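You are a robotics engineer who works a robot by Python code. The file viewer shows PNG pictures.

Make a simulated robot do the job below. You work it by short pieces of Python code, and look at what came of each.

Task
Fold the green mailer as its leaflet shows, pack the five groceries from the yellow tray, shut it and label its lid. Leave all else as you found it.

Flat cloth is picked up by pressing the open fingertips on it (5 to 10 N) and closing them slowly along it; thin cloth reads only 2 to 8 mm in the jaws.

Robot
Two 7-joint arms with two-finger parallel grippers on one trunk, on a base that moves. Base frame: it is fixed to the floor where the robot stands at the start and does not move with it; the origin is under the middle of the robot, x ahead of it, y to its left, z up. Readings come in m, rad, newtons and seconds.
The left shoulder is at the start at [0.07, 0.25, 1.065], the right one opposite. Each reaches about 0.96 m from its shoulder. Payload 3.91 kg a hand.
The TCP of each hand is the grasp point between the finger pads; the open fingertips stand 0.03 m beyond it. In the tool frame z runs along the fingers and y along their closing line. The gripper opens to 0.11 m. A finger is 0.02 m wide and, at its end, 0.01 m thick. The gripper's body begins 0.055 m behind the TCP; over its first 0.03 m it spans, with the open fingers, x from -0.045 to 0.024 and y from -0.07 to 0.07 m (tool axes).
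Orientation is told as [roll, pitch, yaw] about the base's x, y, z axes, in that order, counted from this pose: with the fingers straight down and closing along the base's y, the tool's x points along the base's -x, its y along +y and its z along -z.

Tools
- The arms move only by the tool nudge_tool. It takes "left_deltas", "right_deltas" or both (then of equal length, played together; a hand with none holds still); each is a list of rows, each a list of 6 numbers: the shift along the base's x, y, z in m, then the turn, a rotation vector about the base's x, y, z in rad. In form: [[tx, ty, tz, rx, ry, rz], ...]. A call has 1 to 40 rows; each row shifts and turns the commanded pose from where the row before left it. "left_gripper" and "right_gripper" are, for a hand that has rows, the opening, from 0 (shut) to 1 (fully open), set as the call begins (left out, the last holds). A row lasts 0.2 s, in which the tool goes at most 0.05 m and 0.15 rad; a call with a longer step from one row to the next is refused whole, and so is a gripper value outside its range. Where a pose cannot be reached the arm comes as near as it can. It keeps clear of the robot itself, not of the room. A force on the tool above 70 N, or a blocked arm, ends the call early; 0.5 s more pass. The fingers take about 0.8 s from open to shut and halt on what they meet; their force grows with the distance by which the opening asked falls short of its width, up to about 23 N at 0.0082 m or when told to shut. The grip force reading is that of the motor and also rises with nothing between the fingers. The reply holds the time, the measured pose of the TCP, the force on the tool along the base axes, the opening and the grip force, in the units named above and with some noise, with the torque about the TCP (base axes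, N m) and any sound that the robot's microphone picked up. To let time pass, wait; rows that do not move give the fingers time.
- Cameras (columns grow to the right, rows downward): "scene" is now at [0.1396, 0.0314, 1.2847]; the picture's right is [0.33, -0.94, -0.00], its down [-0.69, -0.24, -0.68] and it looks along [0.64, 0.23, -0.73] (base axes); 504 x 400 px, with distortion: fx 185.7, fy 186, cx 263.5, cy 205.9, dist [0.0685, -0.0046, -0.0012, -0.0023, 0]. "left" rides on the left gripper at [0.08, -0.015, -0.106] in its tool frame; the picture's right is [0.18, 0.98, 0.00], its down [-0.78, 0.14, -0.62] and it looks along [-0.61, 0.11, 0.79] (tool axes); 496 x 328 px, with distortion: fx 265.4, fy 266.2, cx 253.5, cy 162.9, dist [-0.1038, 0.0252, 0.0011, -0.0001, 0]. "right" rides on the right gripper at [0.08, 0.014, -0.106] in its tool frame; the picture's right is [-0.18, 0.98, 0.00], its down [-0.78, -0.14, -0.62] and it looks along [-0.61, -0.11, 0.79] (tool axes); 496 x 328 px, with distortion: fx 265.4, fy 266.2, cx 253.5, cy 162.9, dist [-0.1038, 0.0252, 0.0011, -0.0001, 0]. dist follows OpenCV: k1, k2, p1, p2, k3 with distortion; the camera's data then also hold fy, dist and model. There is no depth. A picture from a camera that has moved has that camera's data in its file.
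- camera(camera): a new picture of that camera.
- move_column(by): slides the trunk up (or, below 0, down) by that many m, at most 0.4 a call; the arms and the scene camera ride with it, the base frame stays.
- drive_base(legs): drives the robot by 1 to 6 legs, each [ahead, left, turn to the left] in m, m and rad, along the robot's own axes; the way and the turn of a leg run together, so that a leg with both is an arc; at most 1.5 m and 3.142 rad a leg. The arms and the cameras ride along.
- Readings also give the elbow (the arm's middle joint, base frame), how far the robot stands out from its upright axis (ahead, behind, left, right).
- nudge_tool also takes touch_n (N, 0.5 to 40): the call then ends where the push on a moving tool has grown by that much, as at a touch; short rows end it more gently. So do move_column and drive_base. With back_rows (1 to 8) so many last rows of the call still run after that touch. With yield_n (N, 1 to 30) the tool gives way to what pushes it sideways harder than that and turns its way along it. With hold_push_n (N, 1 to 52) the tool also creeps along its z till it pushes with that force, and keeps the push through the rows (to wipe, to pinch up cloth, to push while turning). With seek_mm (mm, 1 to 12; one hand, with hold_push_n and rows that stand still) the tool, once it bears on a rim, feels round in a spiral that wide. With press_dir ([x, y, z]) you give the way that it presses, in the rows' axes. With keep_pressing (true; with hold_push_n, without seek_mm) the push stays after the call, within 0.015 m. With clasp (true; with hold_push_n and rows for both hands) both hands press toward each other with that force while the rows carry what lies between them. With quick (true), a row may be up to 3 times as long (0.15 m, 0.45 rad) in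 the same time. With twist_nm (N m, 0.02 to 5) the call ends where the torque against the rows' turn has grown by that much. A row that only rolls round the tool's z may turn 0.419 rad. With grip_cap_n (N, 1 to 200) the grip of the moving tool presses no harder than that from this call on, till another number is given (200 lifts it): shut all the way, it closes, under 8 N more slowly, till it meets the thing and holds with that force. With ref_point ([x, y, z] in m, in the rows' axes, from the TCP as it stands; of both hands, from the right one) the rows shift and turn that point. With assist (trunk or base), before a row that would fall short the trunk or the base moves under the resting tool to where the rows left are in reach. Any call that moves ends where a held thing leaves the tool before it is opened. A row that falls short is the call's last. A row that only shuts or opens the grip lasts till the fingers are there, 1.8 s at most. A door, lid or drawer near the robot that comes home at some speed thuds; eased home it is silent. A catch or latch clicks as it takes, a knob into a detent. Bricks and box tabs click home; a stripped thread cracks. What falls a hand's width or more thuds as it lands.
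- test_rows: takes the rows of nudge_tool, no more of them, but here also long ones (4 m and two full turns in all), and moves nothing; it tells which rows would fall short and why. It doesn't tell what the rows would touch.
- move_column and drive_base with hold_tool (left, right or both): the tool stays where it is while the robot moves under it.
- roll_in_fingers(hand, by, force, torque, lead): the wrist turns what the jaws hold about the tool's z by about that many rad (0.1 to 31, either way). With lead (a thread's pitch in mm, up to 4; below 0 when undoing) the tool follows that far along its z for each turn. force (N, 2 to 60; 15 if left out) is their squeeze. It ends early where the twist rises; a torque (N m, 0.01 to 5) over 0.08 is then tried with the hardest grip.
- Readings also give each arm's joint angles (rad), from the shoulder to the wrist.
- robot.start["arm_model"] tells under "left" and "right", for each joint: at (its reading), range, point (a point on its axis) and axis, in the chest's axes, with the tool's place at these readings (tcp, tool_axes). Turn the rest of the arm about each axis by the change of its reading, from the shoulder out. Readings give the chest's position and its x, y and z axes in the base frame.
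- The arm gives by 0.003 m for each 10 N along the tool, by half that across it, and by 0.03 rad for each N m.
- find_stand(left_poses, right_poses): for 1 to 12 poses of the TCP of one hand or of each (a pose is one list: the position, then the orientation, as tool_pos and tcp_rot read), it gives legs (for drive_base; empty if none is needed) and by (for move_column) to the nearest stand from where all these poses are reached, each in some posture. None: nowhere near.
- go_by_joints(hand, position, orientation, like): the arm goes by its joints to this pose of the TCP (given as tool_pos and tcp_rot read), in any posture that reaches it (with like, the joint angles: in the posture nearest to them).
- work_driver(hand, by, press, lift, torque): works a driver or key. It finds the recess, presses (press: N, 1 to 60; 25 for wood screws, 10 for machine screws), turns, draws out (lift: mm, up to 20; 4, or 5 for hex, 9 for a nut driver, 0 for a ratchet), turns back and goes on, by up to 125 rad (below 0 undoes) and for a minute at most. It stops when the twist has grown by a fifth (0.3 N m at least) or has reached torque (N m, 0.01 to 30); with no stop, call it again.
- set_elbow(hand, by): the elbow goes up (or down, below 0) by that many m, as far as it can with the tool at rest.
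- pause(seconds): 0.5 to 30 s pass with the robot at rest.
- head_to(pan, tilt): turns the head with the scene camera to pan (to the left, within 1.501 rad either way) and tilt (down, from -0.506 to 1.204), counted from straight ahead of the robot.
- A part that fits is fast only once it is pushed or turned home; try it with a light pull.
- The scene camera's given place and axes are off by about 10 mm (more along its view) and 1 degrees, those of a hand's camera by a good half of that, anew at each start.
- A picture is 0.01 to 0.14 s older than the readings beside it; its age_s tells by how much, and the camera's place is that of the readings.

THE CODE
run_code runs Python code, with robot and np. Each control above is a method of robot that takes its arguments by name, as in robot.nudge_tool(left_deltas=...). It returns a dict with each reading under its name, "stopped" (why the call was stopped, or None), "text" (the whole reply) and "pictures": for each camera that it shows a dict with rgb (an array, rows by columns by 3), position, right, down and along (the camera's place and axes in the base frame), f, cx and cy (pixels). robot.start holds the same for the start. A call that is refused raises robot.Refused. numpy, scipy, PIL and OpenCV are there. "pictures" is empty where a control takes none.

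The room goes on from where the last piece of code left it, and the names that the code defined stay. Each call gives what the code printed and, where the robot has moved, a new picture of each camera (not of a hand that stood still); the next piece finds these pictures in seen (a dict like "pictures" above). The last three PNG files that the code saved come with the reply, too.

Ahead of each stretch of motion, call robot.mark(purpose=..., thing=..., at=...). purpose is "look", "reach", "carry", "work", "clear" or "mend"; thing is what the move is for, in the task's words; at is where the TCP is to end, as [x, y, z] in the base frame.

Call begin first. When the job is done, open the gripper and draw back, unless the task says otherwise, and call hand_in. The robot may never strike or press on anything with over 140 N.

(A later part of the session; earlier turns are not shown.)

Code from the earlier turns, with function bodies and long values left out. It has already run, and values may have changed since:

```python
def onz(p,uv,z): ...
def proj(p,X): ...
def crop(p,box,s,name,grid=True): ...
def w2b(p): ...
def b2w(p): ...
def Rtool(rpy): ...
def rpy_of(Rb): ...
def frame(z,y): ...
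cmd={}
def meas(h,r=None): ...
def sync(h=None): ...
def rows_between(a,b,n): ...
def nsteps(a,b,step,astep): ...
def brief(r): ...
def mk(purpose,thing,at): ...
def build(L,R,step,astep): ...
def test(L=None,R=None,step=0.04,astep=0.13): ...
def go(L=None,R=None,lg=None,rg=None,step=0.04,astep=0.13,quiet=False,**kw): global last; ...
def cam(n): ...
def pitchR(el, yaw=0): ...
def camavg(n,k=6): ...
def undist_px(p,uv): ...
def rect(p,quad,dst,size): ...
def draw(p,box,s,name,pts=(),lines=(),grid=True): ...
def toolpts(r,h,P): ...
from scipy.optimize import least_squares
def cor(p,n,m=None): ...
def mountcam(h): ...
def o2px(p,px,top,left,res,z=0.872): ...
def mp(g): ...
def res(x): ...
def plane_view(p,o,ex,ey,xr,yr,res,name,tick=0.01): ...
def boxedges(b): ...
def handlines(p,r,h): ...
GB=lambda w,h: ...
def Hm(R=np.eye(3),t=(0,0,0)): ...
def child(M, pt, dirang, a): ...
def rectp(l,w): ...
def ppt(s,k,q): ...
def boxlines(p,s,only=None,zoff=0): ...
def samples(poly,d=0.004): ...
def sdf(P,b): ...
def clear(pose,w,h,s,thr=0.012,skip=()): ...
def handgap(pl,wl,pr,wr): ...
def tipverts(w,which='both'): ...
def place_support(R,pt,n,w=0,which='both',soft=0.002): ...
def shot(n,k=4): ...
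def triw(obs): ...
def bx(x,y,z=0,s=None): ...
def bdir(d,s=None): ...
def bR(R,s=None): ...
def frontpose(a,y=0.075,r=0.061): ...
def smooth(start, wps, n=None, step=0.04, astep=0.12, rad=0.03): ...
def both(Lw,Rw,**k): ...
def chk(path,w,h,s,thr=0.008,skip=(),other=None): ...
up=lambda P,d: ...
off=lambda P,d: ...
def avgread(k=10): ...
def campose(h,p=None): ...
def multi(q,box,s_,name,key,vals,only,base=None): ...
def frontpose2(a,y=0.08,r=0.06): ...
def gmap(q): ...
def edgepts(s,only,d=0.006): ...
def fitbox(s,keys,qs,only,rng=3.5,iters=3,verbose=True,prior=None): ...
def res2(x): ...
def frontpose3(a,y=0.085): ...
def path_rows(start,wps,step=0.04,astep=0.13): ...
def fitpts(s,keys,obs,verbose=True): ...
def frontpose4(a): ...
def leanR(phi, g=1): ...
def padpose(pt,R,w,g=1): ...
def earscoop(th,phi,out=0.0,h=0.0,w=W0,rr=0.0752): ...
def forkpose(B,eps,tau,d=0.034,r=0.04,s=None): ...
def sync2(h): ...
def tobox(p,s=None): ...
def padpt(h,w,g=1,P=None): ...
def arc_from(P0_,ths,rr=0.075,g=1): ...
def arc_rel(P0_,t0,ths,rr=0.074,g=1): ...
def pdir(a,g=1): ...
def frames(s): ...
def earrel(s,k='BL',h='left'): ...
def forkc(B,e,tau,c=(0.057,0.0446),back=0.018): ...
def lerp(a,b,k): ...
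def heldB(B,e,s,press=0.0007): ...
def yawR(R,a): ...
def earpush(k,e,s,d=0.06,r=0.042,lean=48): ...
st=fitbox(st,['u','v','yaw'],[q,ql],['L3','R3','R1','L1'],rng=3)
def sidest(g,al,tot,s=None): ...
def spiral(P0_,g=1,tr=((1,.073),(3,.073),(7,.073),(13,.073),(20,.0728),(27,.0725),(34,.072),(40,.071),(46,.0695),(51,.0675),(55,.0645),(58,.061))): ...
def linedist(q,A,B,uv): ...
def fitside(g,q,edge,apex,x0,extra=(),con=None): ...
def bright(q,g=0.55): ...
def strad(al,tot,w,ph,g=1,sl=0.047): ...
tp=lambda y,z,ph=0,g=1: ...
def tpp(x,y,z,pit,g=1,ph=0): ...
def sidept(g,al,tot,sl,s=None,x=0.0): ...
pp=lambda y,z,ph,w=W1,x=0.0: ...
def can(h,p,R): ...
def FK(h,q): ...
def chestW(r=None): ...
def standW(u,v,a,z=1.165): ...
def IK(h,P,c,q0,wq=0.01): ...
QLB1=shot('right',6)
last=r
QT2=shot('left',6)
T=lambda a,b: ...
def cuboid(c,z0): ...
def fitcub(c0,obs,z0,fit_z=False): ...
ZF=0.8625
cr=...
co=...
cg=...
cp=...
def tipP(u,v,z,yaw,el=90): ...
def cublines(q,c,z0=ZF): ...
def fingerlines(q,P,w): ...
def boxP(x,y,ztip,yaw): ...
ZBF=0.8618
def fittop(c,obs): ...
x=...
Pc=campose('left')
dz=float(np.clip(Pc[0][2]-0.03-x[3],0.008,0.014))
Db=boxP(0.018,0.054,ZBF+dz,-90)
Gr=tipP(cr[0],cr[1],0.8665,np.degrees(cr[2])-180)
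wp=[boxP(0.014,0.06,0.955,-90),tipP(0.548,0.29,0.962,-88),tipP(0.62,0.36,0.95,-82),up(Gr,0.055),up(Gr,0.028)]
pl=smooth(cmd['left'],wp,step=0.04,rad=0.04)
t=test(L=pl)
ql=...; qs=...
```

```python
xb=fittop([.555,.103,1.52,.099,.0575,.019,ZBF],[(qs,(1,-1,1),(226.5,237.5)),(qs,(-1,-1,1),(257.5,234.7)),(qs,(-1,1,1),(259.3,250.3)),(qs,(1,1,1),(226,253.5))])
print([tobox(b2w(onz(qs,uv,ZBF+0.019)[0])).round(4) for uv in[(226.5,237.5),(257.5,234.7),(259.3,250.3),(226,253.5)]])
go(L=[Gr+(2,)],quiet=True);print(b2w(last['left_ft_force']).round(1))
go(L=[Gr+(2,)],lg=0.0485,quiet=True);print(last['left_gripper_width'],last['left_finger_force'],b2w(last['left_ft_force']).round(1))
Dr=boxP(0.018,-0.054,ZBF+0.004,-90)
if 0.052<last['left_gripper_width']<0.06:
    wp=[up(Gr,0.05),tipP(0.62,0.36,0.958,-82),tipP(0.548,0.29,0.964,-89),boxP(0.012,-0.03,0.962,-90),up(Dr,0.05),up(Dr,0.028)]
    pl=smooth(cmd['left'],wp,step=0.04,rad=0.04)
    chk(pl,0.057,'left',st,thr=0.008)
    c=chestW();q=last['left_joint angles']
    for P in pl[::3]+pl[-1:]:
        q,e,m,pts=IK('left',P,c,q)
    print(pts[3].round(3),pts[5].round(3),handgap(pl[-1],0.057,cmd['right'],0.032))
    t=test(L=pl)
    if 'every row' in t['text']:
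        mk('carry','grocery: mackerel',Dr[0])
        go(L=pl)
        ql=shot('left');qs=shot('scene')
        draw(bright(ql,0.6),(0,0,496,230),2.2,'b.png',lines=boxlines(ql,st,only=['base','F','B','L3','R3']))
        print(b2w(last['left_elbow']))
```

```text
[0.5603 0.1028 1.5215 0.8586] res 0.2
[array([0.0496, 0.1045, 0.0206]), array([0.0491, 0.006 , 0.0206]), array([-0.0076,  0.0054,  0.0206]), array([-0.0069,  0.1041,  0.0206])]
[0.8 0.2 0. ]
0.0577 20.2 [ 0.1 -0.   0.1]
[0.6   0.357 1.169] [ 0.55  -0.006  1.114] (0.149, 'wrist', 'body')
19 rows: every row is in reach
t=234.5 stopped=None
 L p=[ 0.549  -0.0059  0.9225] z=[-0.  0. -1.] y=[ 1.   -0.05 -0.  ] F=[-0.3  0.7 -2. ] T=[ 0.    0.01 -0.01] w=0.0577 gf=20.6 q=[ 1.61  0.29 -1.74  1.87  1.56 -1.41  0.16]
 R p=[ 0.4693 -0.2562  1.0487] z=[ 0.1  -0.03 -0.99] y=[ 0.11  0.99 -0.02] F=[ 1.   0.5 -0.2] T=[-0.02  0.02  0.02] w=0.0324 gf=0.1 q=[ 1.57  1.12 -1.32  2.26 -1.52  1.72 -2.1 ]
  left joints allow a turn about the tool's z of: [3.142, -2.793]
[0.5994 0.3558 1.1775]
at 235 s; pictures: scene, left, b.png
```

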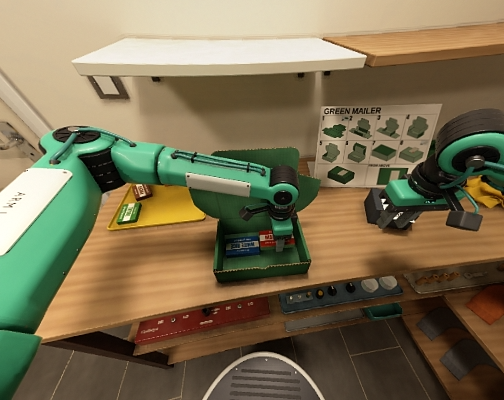

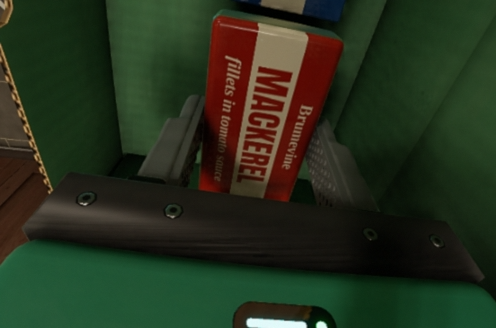

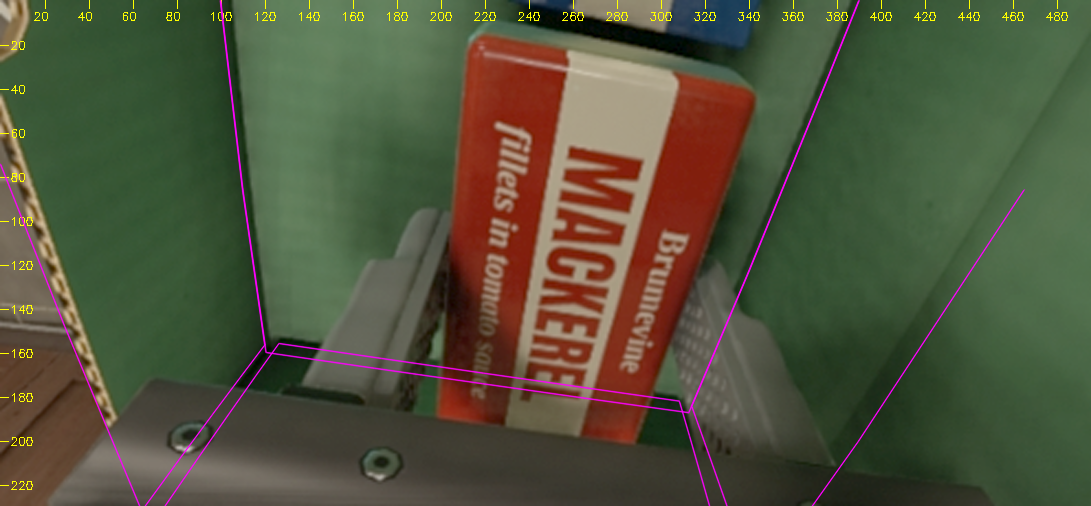

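```python
go(L=[up(Dr,0.005)+(1,)],quiet=True)
go(L=[up(Dr,-0.005)+(3,)],touch_n=3.5,quiet=True);print(last['stopped'],cmd['left'][0][2]-0.03-ZBF,b2w(last['left_ft_force']).round(1))
if last['stopped'] and cmd['left'][0][2]-0.03-ZBF<0.008:
    mk('clear','grocery: mackerel',cmd['left'][0])
    go(L=[up(cmd['left'],0.001)+(1,)],lg=0.068,quiet=True)
    sync2('left')
    Go=tipP(co[0],co[1],0.866,np.degrees(co[2])-90)
    wp=[boxP(0.010,-0.045,0.955,-90),tipP(0.545,0.30,0.962,-70),tipP(0.64,0.365,0.95,-45),up(Go,0.05),up(Go,0.026)]
    pl=smooth(cmd['left'],wp,step=0.045,astep=0.14,rad=0.04)
    chk(pl,0.068,'left',st,thr=0.008)
    t=test(L=pl+[Go])
    print([p[0].round(3) for p in pl])
```

```text
stopped in row 3 (left hand): the force on the tool changed by as much as was asked; the commanded pose now lies on the row's line, as far along as the tool got 0.0031999999999998696 [ 0.  -0.6 -0.6]
21 rows: every row is in reach
[array([ 0.547, -0.002,  0.938]), array([0.544, 0.01 , 0.973]), array([0.543, 0.041, 0.986]), array([0.543, 0.083, 0.987]), array([0.543, 0.125, 0.988]), array([0.544, 0.167, 0.989]), array([0.544, 0.21 , 0.99 ]), array([0.545, 0.252, 0.991]), array([0.55 , 0.29 , 0.991]), array([0.57 , 0.317, 0.989]), array([0.598, 0.337, 0.985]), array([0.628, 0.355, 0.982]), array([0.663, 0.363, 0.977]), array([0.705, 0.363, 0.972]), array([0.747, 0.362, 0.968]), array([0.789, 0.361, 0.963]), array([0.831, 0.359, 0.958]), array([0.873, 0.358, 0.953]), array([0.915, 0.357, 0.948]), array([0.933, 0.356, 0.922])]
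at 237 s; pictures: scene, left
```

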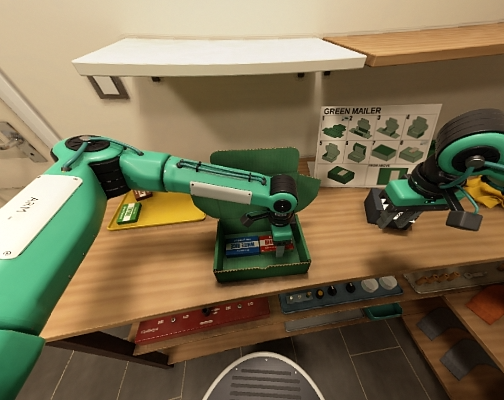

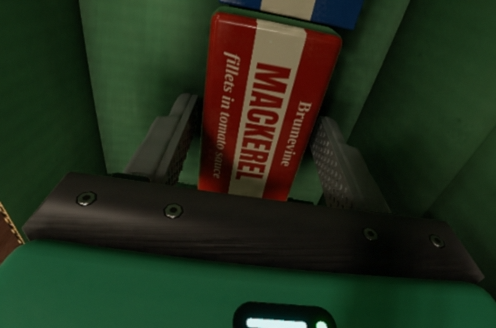

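```python
wp=[boxP(0.008,-0.045,0.955,-90),tipP(0.545,0.30,0.962,-70),tipP(0.64,0.365,0.95,-45),up(Go,0.055),up(Go,0.03)]
pl=smooth(cmd['left'],wp,step=0.045,astep=0.14,rad=0.04)
chk(pl,0.084,'left',st,thr=0.004)
mk('reach','grocery: scotch bonnet flakes',Go[0])
go(L=pl,lg=0.084)
ql=shot('left');qs=shot('scene')
draw(bright(ql,0.7),(0,0,496,230),2.2,'b.png',lines=cublines(ql,co)+cublines(ql,cp)+cublines(ql,cg)+fingerlines(ql,off(campose('left'),(0,0,-0.03)),0.096))
print(campose('left')[0]-up(Go,0.03)[0],meas('left')[0]-up(Go,0.03)[0])
draw(bright(qs),(180,140,340,295),6,'c.png',lines=boxlines(qs,st,only=['F','B','base']))
```

```text
t=242.1 stopped=None
 L p=[0.9296 0.3557 0.9249] z=[ 0.  0. -1.] y=[-0.  1.  0.] F=[-0.5  0.6  0.2] T=[ 0.02 -0.02 -0.01] w=0.0836 gf=0.0 q=[ 1.57  0.59 -1.72  0.78  1.67 -1.45  0.39]
 R p=[ 0.4681 -0.2556  1.0485] z=[ 0.1  -0.03 -0.99] y=[ 0.11  0.99 -0.02] F=[ 0.4 -0.1 -0.8] T=[ 0.    0.01 -0.03] w=0.0324 gf=0.0 q=[ 1.57  1.12 -1.32  2.26 -1.52  1.72 -2.1 ]
  left joints allow a turn about the tool's z of: [3.316, -2.618]
[-0.0007 -0.0001  0.0003] [-0.0033 -0.0008 -0.0011]
at 242 s; pictures: scene, left, b.png, c.png
```

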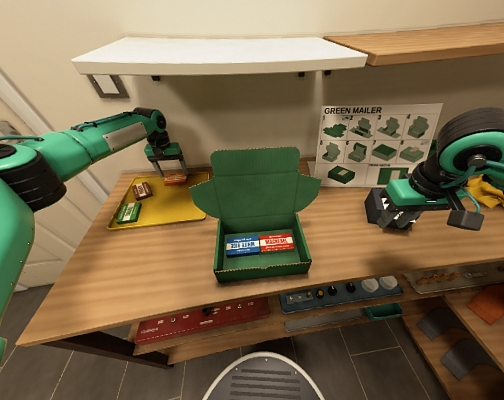

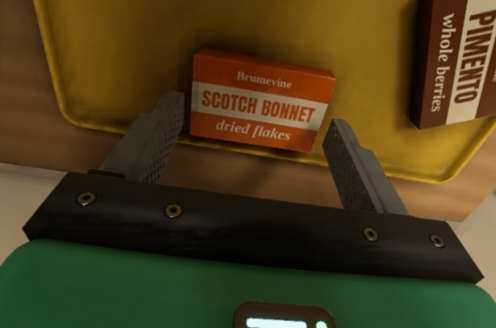

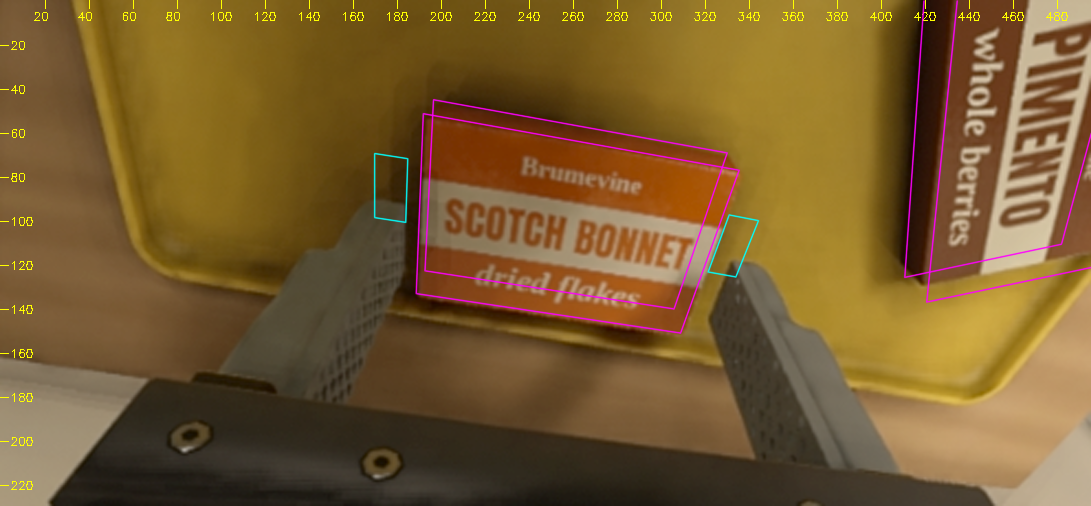

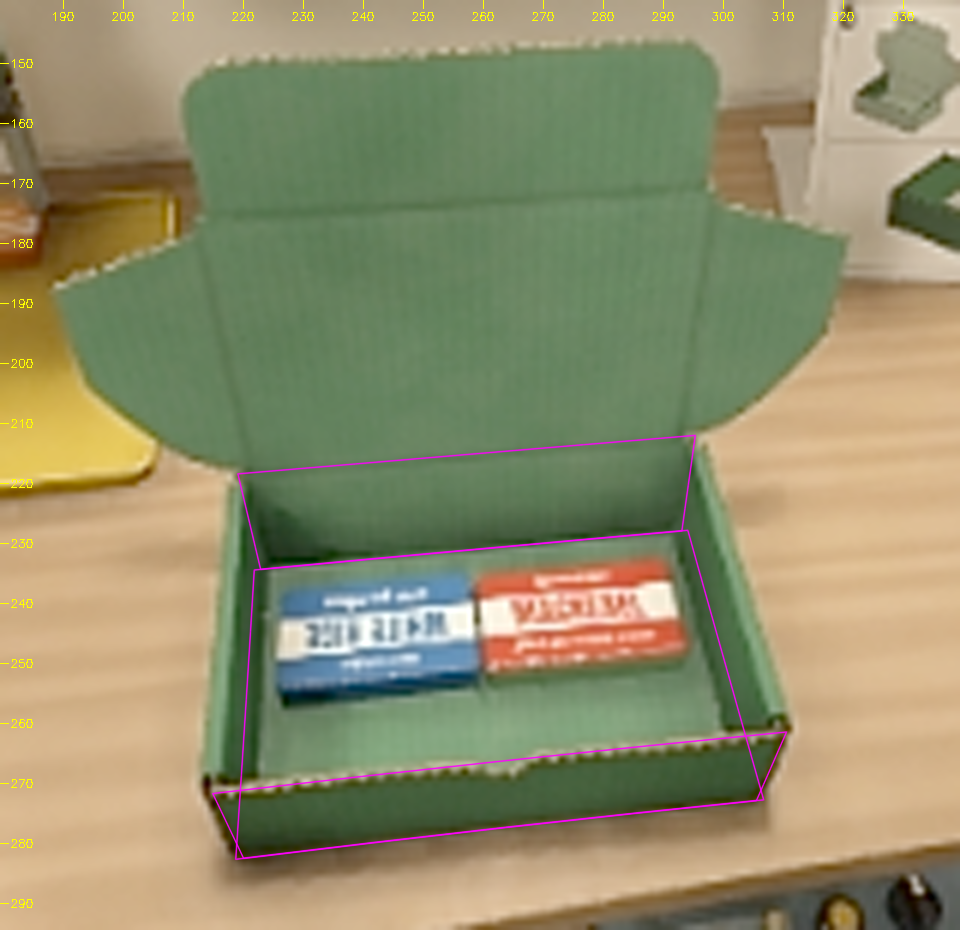

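```python
QT3=ql
go(L=[up(Go,0.022)+(1,),Go+(2,)],lg=0.097,quiet=True);print(b2w(last['left_ft_force']).round(1))
go(L=[Go+(2,)],lg=0.080,quiet=True);print(last['left_gripper_width'],last['left_finger_force'],b2w(last['left_ft_force']).round(1))
Do=boxP(-0.040,0.0,ZBF+0.0035,0)
if 0.081<last['left_gripper_width']<0.09:
    wp=[up(Go,0.05),tipP(0.61,0.37,0.955,0),tipP(0.515,0.27,0.962,-2),boxP(-0.036,0.02,0.958,0),boxP(-0.038,0.0,0.925,0),up(Do,0.028)]
    pl=smooth(cmd['left'],wp,step=0.045,rad=0.04)
    chk(pl,0.085,'left',st,thr=0.006)
    t=test(L=pl+[Do])
    if 'every row' in t['text']:
        mk('carry','grocery: scotch bonnet flakes',Do[0])
        go(L=pl)
        ql=shot('left');qs=shot('scene')
        draw(bright(ql,0.6),(0,0,496,230),2.2,'b.png',lines=boxlines(ql,st,only=['base','F','B','L3','R3']))
        draw(bright(qs),(180,140,340,295),6,'c.png',lines=boxlines(qs,st,only=['F','B','base']))
```

```text
[-0.1  0.7  0.3]
0.0837 9.7 [-0.6  0.2  0.5]
20 rows: every row is in reach
t=249.3 stopped=None
 L p=[0.4928 0.0508 0.9213] z=[ 0.  0. -1.] y=[0.05 1.   0.  ] F=[ 0.5 -0.4 -0.5] T=[-0.04 -0.02 -0.01] w=0.0837 gf=9.1 q=[ 1.62  0.4  -1.77  2.12  1.51 -1.4   1.88]
 R p=[ 0.468  -0.2565  1.0485] z=[ 0.1  -0.03 -0.99] y=[ 0.11  0.99 -0.02] F=[-0.9 -0.  -0.9] T=[-0.02 -0.02  0.01] w=0.0324 gf=0.1 q=[ 1.57  1.12 -1.32  2.26 -1.52  1.72 -2.1 ]
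  left joints allow a turn about the tool's z of: [4.712, -1.047]
at 249 s; pictures: scene, left, b.png, c.png
```

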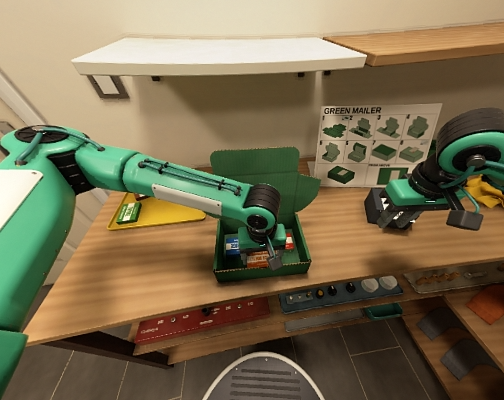

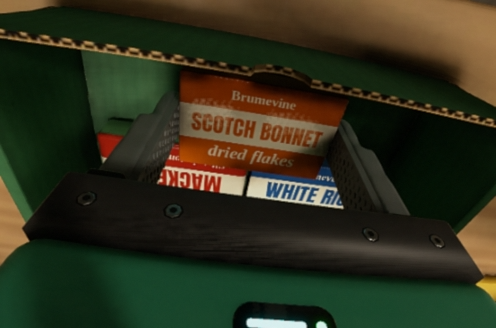

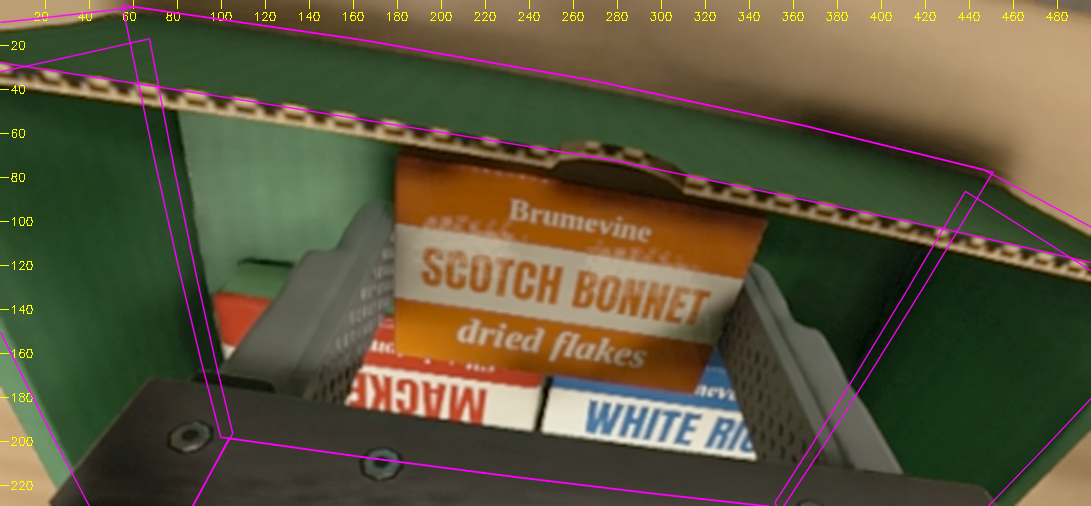

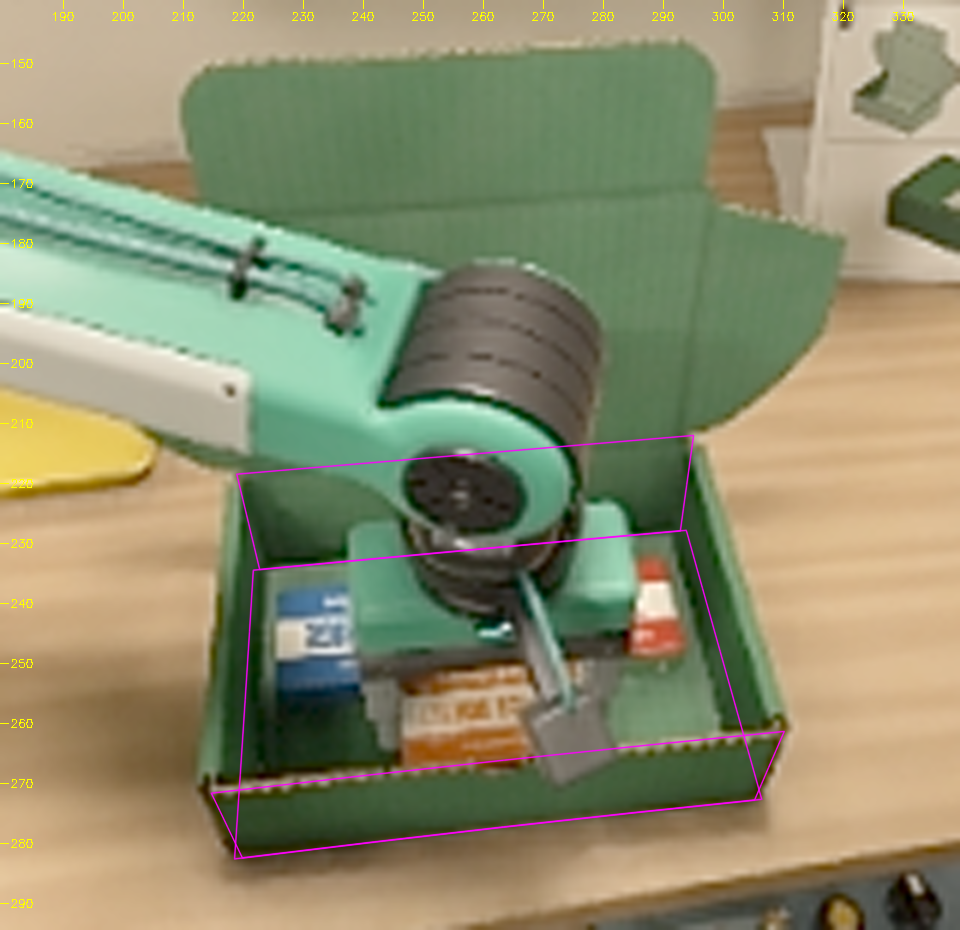

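```python
go(L=[up(Do,0.005)+(1,)],quiet=True)
go(L=[up(Do,-0.005)+(3,)],touch_n=2.5,quiet=True);print(last['stopped'],cmd['left'][0][2]-0.03-ZBF,b2w(last['left_ft_force']).round(1))
if last['stopped'] and cmd['left'][0][2]-0.03-ZBF<0.007:
    mk('clear','grocery: scotch bonnet flakes',cmd['left'][0])
    go(L=[up(cmd['left'],0.001)+(1,)],lg=0.094,quiet=True)
    sync2('left');st['v']=0.0495
    Gg=tipP(cg[0],cg[1],0.866,np.degrees(cg[2])+90)
    wp=[boxP(-0.04,0.005,0.955,0),tipP(0.52,0.29,0.96,35),tipP(0.63,0.42,0.945,70),up(Gg,0.055),up(Gg,0.028)]
    pl=smooth(cmd['left'],wp,step=0.045,astep=0.14,rad=0.04)
    chk(pl,0.094,'left',st,thr=0.006)
    t=test(L=pl+[Gg])
    if 'every row' in t['text']:
        mk('reach','grocery: thyme',Gg[0])
        go(L=pl)
        ql=shot('left');qs=shot('scene')
        draw(bright(ql,0.7),(0,0,496,230),2.2,'b.png',lines=cublines(ql,cp)+cublines(ql,cg)+fingerlines(ql,off(campose('left'),(0,0,-0.028)),0.094))
        print(campose('left')[0]-up(Gg,0.028)[0],meas('left')[0]-up(Gg,0.028)[0])
        draw(bright(qs),(180,140,340,295),6,'c.png',lines=boxlines(qs,st,only=['F','B','base']))
```

```text
stopped in row 3 (left hand): the force on the tool changed by as much as was asked; the commanded pose now lies on the row's line, as far along as the tool got 0.0037999999999998035 [-0.1  0.  -1.2]
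18 rows: every row is in reach
t=256.5 stopped=None
 L p=[0.7619 0.4842 0.9238] z=[-0. -0. -1.] y=[-1.   -0.08  0.  ] F=[-0.2  0.2  0.4] T=[0.   0.01 0.  ] w=0.0938 gf=0.1 q=[ 1.62  1.18 -1.78  1.54  1.6  -1.41  2.21]
 R p=[ 0.4698 -0.2541  1.0492] z=[ 0.1  -0.03 -0.99] y=[ 0.11  0.99 -0.02] F=[ 0.3  0.7 -0.5] T=[0.01 0.01 0.02] w=0.0324 gf=0.0 q=[ 1.55  1.12 -1.33  2.26 -1.54  1.71 -2.1 ]
  left joints allow a turn about the tool's z of: [5.061, -0.698]
[ 0.0022  0.0002 -0.0012] [ 0.0007  0.0014 -0.0002]
at 257 s; pictures: scene, left, b.png, c.png
```

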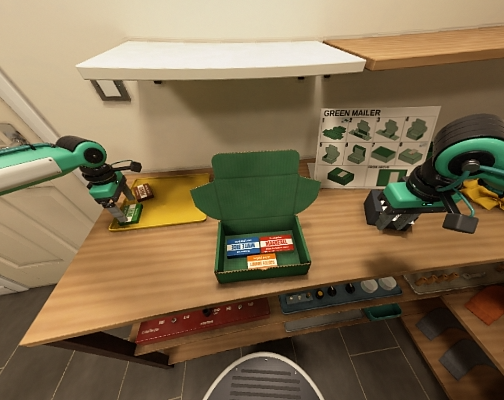

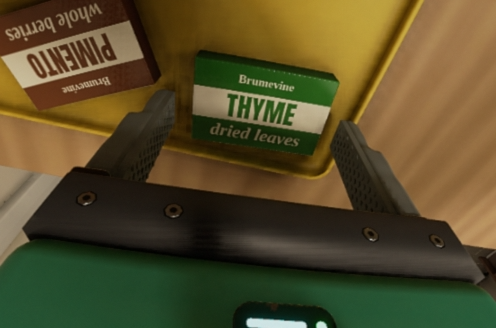

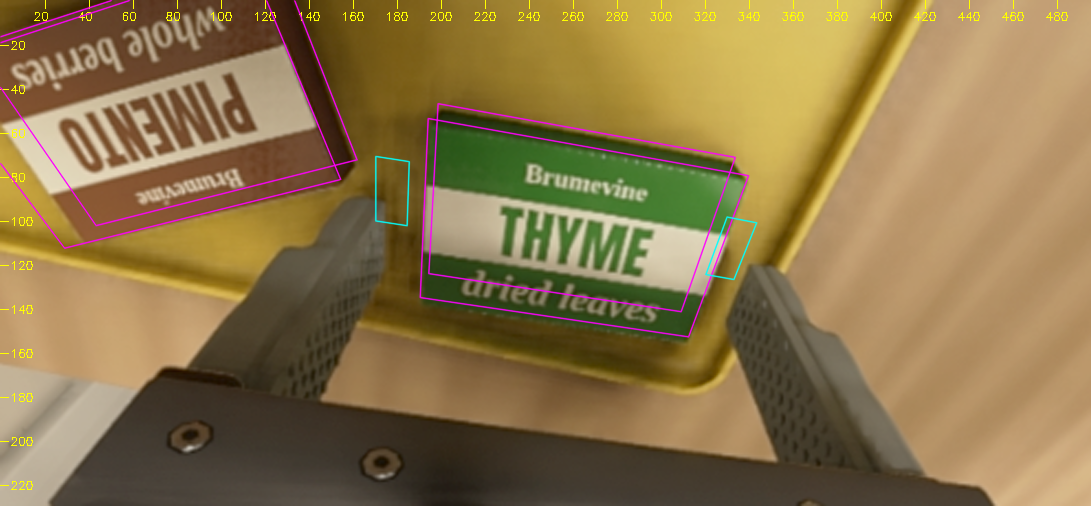

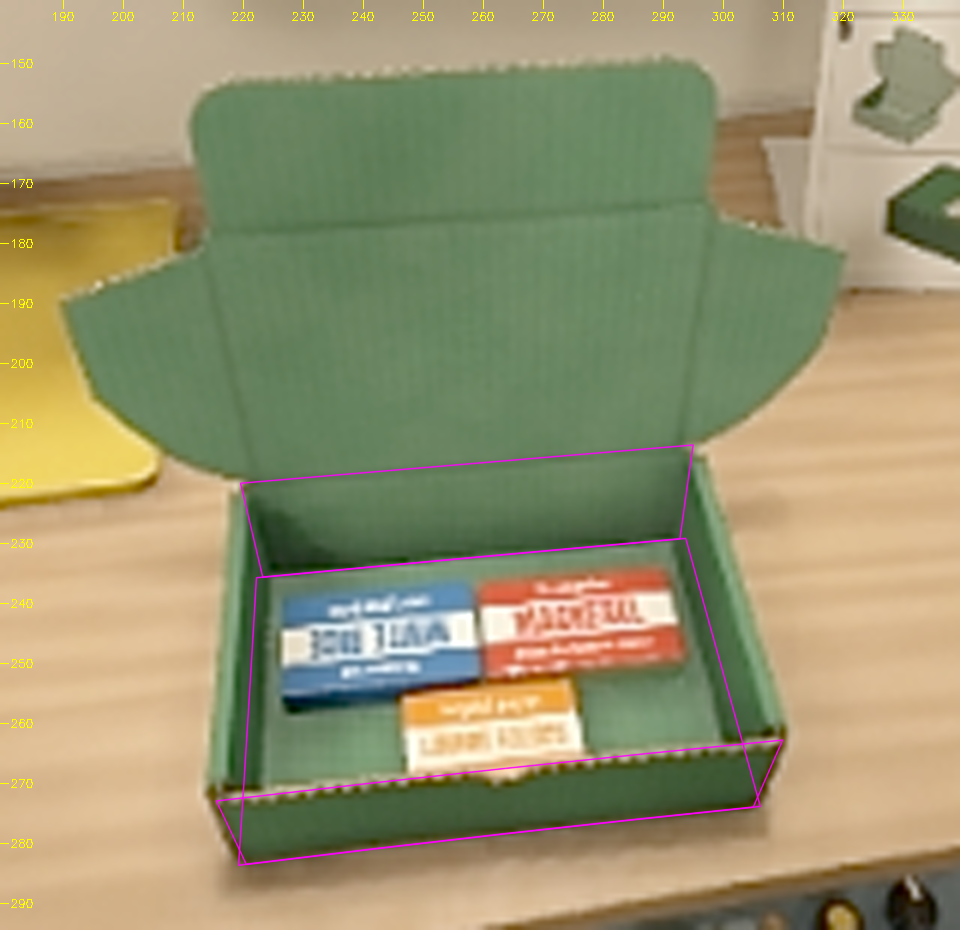

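```python
cp=fitcub(list(cp),[(QT2,(-1,-1,1),(419,69.3)),(QT2,(-1,-1,0),(411,62.5)),(ql,(-1,1,1),(153.5,82)),(ql,(1,1,1),(37.5,110)),(ql,(-1,1,0),(160.5,74.5)),(QT3,(1,-1,1),(419.5,129))],ZF)
Gg=off(Gg,(0,0.0005,0))
go(L=[Gg+(2,)],quiet=True);print(b2w(last['left_ft_force']).round(1))
go(L=[Gg+(2,)],lg=0.079,quiet=True);print(last['left_gripper_width'],last['left_finger_force'],b2w(last['left_ft_force']).round(1))
Dg=boxP(0.020,0.048,ZBF+0.019+0.0035,0)
if 0.081<last['left_gripper_width']<0.09:
    wp=[up(Gg,0.05),tipP(0.61,0.40,0.955,62),tipP(0.54,0.28,0.962,30),boxP(0.014,0.06,0.958,0),up(Dg,0.035),up(Dg,0.012)]
    pl=smooth(cmd['left'],wp,step=0.045,astep=0.14,rad=0.04)
    chk(pl,0.085,'left',st,thr=0.006)
    t=test(L=pl+[Dg])
    if 'every row' in t['text']:
        mk('carry','grocery: thyme',Dg[0])
        go(L=pl)
        ql=shot('left');qs=shot('scene')
        draw(bright(ql,0.6),(0,0,496,230),2.2,'b.png',lines=boxlines(ql,st,only=['base','F','B','L3','R3']))
```

```text
[0.8767 0.4756 0.4439 0.0854 0.0546 0.0143 0.8625] res 0.6
[ 0.5  0.9 -0.2]
0.0833 11.4 [0.1 0.2 0.4]
17 rows: every row is in reach
t=262.5 stopped=None
 L p=[0.5567 0.0962 0.9274] z=[ 0.  0. -1.] y=[0.05 1.   0.  ] F=[ 0.   0.  -0.2] T=[-0.   -0.01 -0.02] w=0.0833 gf=11.1 q=[ 1.61  0.55 -1.76  2.06  1.52 -1.41  1.66]
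 R p=[ 0.469  -0.2551  1.0493] z=[ 0.1  -0.03 -0.99] y=[ 0.11  0.99 -0.02] F=[0.2 0.3 0.7] T=[-0.03 -0.03  0.03] w=0.0324 gf=0.0 q=[ 1.55  1.12 -1.33  2.26 -1.54  1.71 -2.1 ]
  left joints allow a turn about the tool's z of: [4.538, -1.396]
at 263 s; pictures: scene, left, b.png
```

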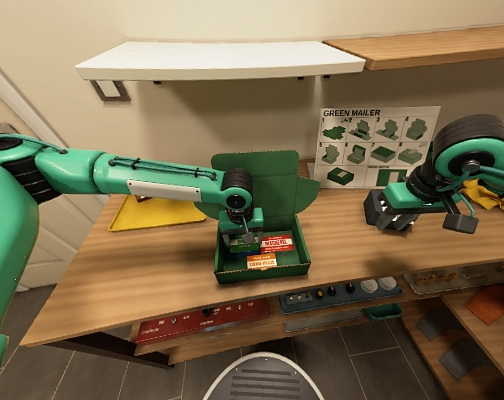

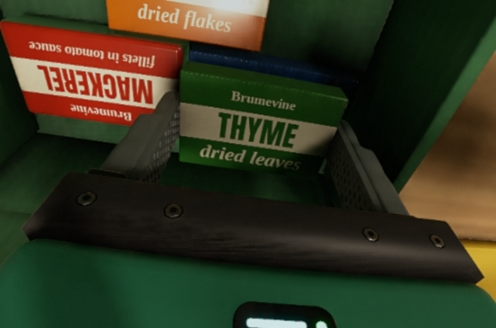

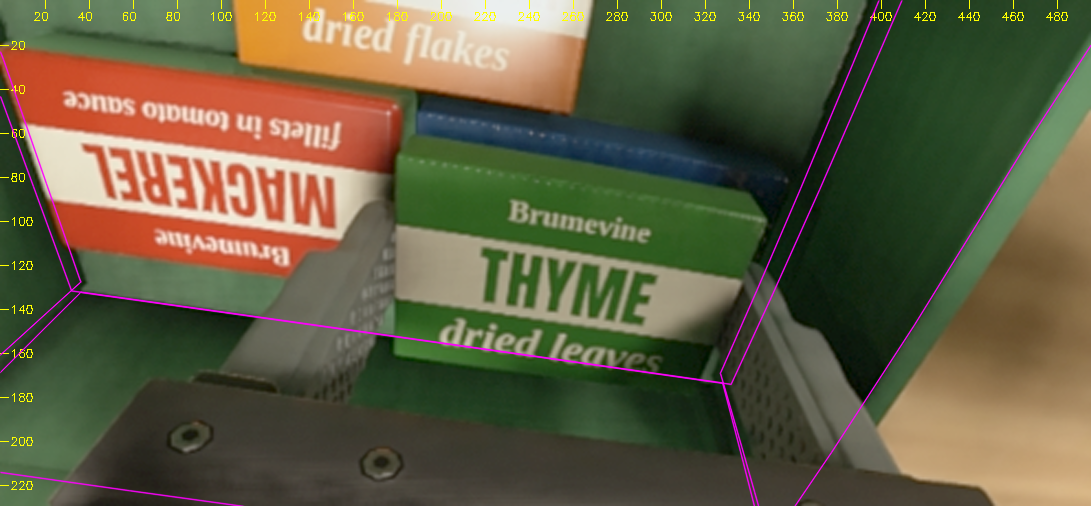

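```python
go(L=[up(Dg,0.004)+(1,),up(Dg,-0.005)+(3,)],touch_n=2.5,quiet=True);print(last['stopped'],cmd['left'][0][2]-0.03-ZBF,b2w(last['left_ft_force']).round(1))
if last['stopped'] and cmd['left'][0][2]-0.03-ZBF<0.026:
    mk('clear','grocery: thyme',up(cmd['left'],0.025)[0])
    go(L=[up(cmd['left'],0.0005)+(2,),up(cmd['left'],0.025)+(1,)],lg=0.092,quiet=True)
    sync2('left')
    Gp=tipP(cp[0],cp[1],0.866,np.degrees(cp[2]))
    wp=[boxP(0.014,0.06,0.957,0),tipP(0.55,0.29,0.96,8),tipP(0.64,0.39,0.95,15),up(Gp,0.055),up(Gp,0.028)]
    pl=smooth(cmd['left'],wp,step=0.045,astep=0.14,rad=0.04)
    chk(pl,0.064,'left',st,thr=0.006)
    t=test(L=pl+[Gp])
    if 'every row' in t['text']:
        mk('reach','grocery: pimento',Gp[0])
        go(L=pl,lg=0.064)
        ql=shot('left');qs=shot('scene')
        draw(bright(ql,0.7),(0,0,496,230),2.2,'b.png',lines=cublines(ql,cp)+fingerlines(ql,off(campose('left'),(0,0,-0.028)),0.064))
        print(campose('left')[0]-up(Gp,0.028)[0],meas('left')[0]-up(Gp,0.028)[0])
        draw(bright(qs),(180,140,340,295),6,'c.png',lines=boxlines(qs,st,only=['F','B','base']))
```

```text
stopped in row 4 (left hand): the force on the tool changed by as much as was asked; the commanded pose now lies on the row's line, as far along as the tool got 0.024599999999999844 [ 0.8 -0.6  0.1]
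17 rows: every row is in reach
t=269.5 stopped=None
 L p=[0.8788 0.4758 0.9237] z=[ 0. -0. -1.] y=[-0.43  0.9  -0.  ] F=[-0.4  0.7  0.1] T=[-0.02 -0.    0.01] w=0.0643 gf=0.1 q=[ 1.57  0.88 -1.74  1.03  1.66 -1.42  0.78]
 R p=[ 0.4691 -0.2543  1.0491] z=[ 0.1  -0.03 -0.99] y=[ 0.11  0.99 -0.02] F=[ 0.7 -1.3  0.2] T=[0.02 0.   0.  ] w=0.0324 gf=0.1 q=[ 1.55  1.12 -1.33  2.26 -1.54  1.71 -2.1 ]
  left joints allow a turn about the tool's z of: [3.665, -2.269]
[ 0.0037 -0.0003 -0.0021] [ 0.0021  0.0002 -0.0003]
at 270 s; pictures: scene, left, b.png, c.png
```

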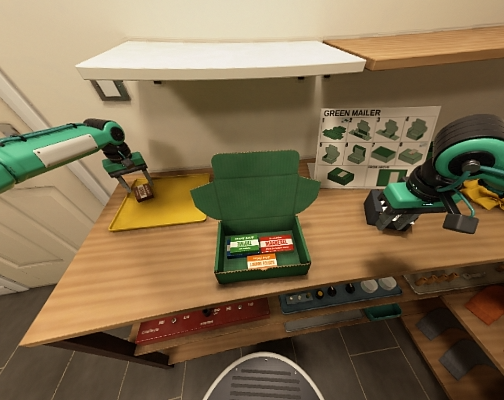

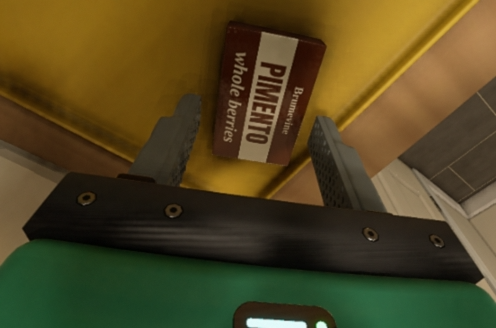

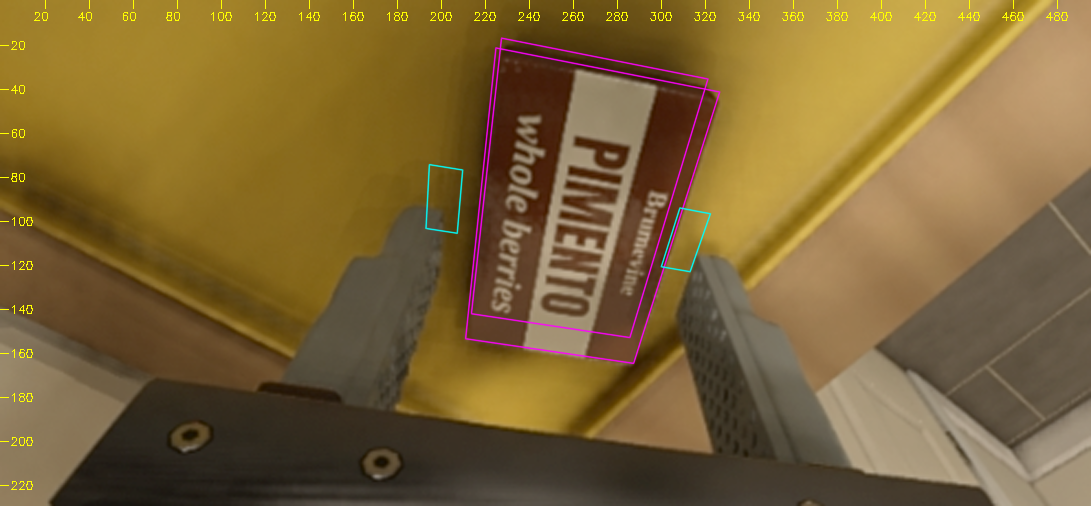

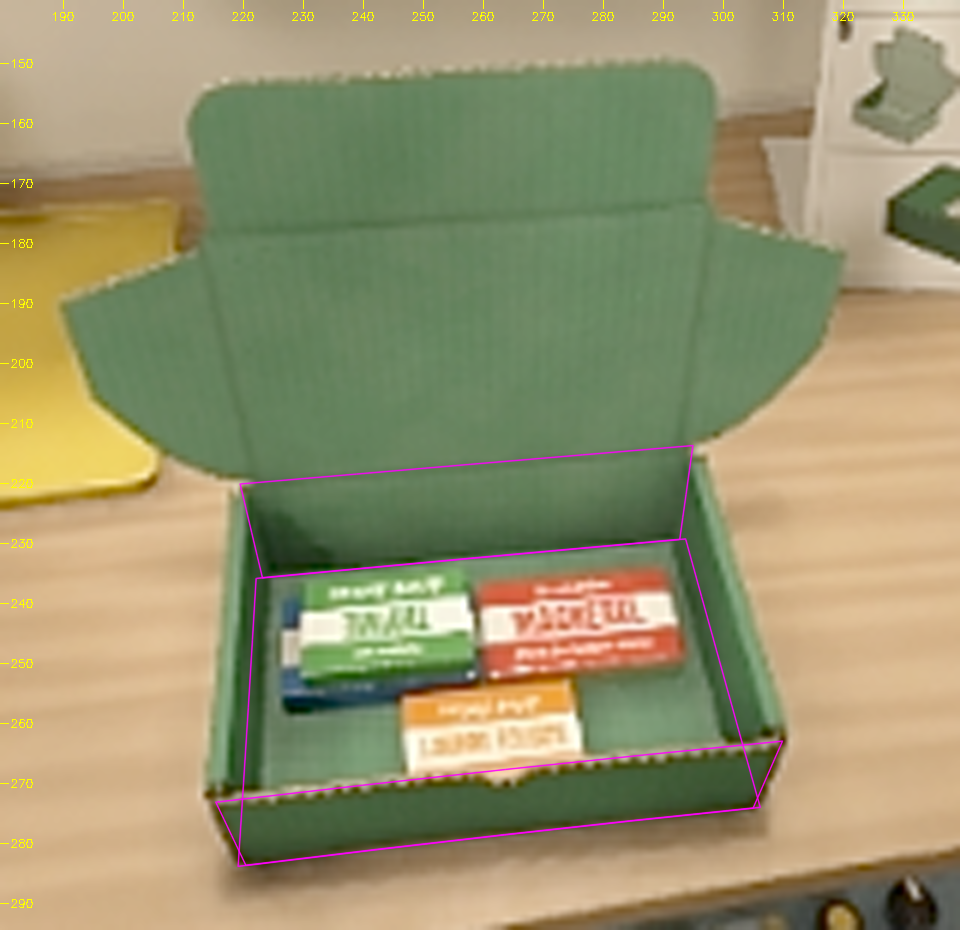

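```python
sync2('left');Gp=off(Gp,(0.001,0.0005,0))
go(L=[Gp+(2,)],quiet=True);print(b2w(last['left_ft_force']).round(1))
go(L=[Gp+(2,)],lg=0.049,quiet=True);print(last['left_gripper_width'],last['left_finger_force'],b2w(last['left_ft_force']).round(1))
Dp=boxP(0.018,-0.053,ZBF+0.0185+0.0035,-90)
if 0.05<last['left_gripper_width']<0.058:
    wp=[up(Gp,0.05),tipP(0.62,0.39,0.955,-22),tipP(0.54,0.28,0.962,-50),boxP(0.010,-0.04,0.958,-90),up(Dp,0.035),up(Dp,0.004)]
    pl=smooth(cmd['left'],wp,step=0.045,astep=0.14,rad=0.04)
    chk(pl,0.055,'left',st,thr=0.006)
    t=test(L=pl+[Dp])
    if 'every row' in t['text']:
        mk('carry','grocery: pimento',Dp[0])
        go(L=pl,quiet=True);print(b2w(last['left_ft_force']).round(1))
        go(L=[up(Dp,-0.005)+(3,)],touch_n=2.5);print(cmd['left'][0][2]-0.03-ZBF)
        ql=shot('left');qs=shot('scene')
        draw(bright(ql,0.6),(0,0,496,230),2.2,'b.png',lines=boxlines(ql,st,only=['base','F','B','L3','R3']))
```

```text
[ 0.4 -0.3  0.5]
0.0536 13.3 [-0.5 -0.1  0.5]
21 rows: every row is in reach
[-0.3 -0.1 -1.2]
t=277.8 stopped=stopped in row 2 (left hand): the force on the tool changed by as much as was asked; the commanded pose now lies on the row's line, as far along as the tool got
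 L p=[ 0.5494 -0.0037  0.9202] z=[-0. -0. -1.] y=[ 1.   -0.04 -0.  ] F=[ 0.2 -0.3  0. ] T=[-0.02 -0.03  0.01] w=0.0535 gf=13.5 q=[ 1.56  0.3  -1.73  1.87  1.51 -1.42  0.16]
 R p=[ 0.4691 -0.2552  1.0488] z=[ 0.1  -0.03 -0.99] y=[ 0.11  0.99 -0.02] F=[ 0.1 -0.   0.4] T=[-0.01 -0.05  0.03] w=0.0324 gf=0.0 q=[ 1.55  1.13 -1.34  2.26 -1.54  1.7  -2.1 ]
  left joints allow a turn about the tool's z of: [3.142, -2.793]
  stopped in row 2 (left hand): the force on the tool changed by as much as was asked; the commanded pose now lies on the row's line, as far along as the tool got
0.02839999999999987
at 278 s; pictures: scene, left, b.png
```

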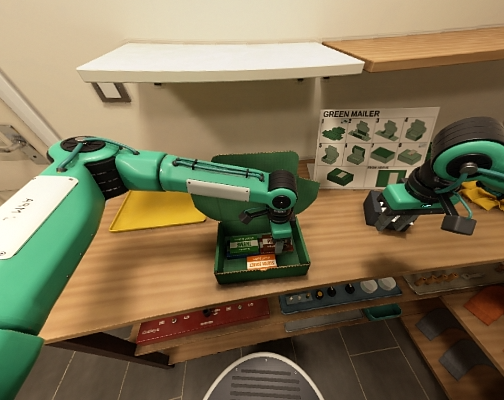

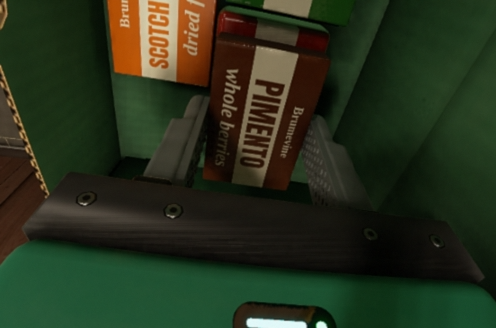

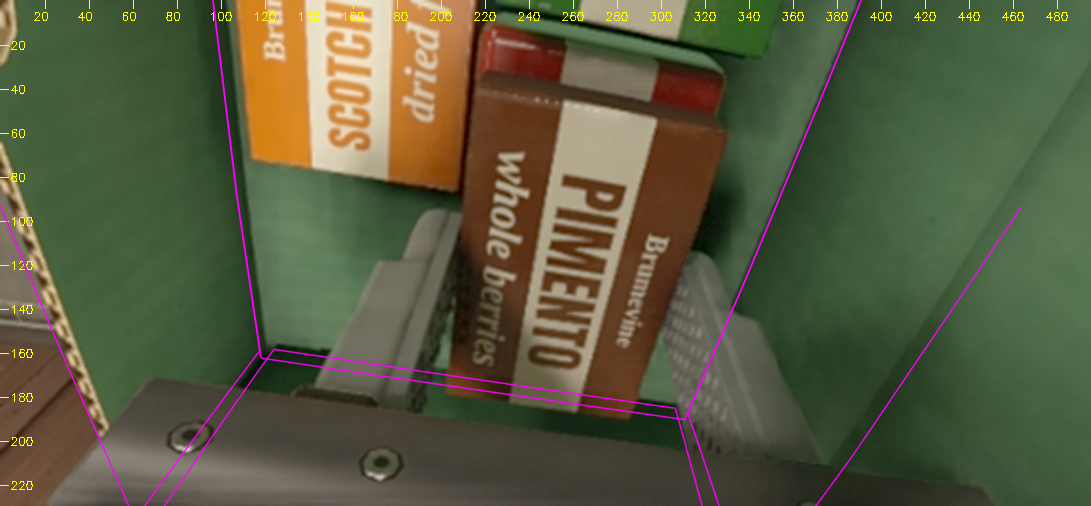

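```python
x=fittop([.55,0,1.52,.0848,.0538,.0145,.881],[(ql,(1,1,1),(216,37)),(ql,(1,-1,1),(329,58)),(ql,(-1,1,1),(203,179)),(ql,(-1,-1,1),(286,189.5))])
print('tin top',triw([(ql,(257,15.5)),(qs,(0,0))]) if 0 else '', campose('left')[0]-[0,0,.03])
print([b2w(onz(ql,uv,z)[0]).round(4) for z in(0.8805,) for uv in[(219,12),(329,33)]])
```

```text
[ 0.5513 -0.0021  1.5354  0.8831] res 1.1
tin top  [ 0.5513 -0.0025  0.8895]
[array([0.5252, 0.0493, 0.8805]), array([0.5809, 0.0476, 0.8805])]
at 278 s; pictures: none, as the robot has not moved
```

```python
QLB2=shot('right',8);QS2=shot('scene',8)
crop(bright(QLB1,0.7),(95,110,205,240),8,'a.png');crop(bright(QLB2,0.7),(95,120,205,240),8,'b.png');crop(bright(QS2,0.6),(355,180,425,240),13,'c.png')
print(b2w(QLB1['position']),b2w(QLB2['position']))
```

```text
[ 0.3578 -0.2656  1.142 ] [ 0.3812 -0.2221  1.1412]
at 278 s; pictures: a.png, b.png, c.png
```

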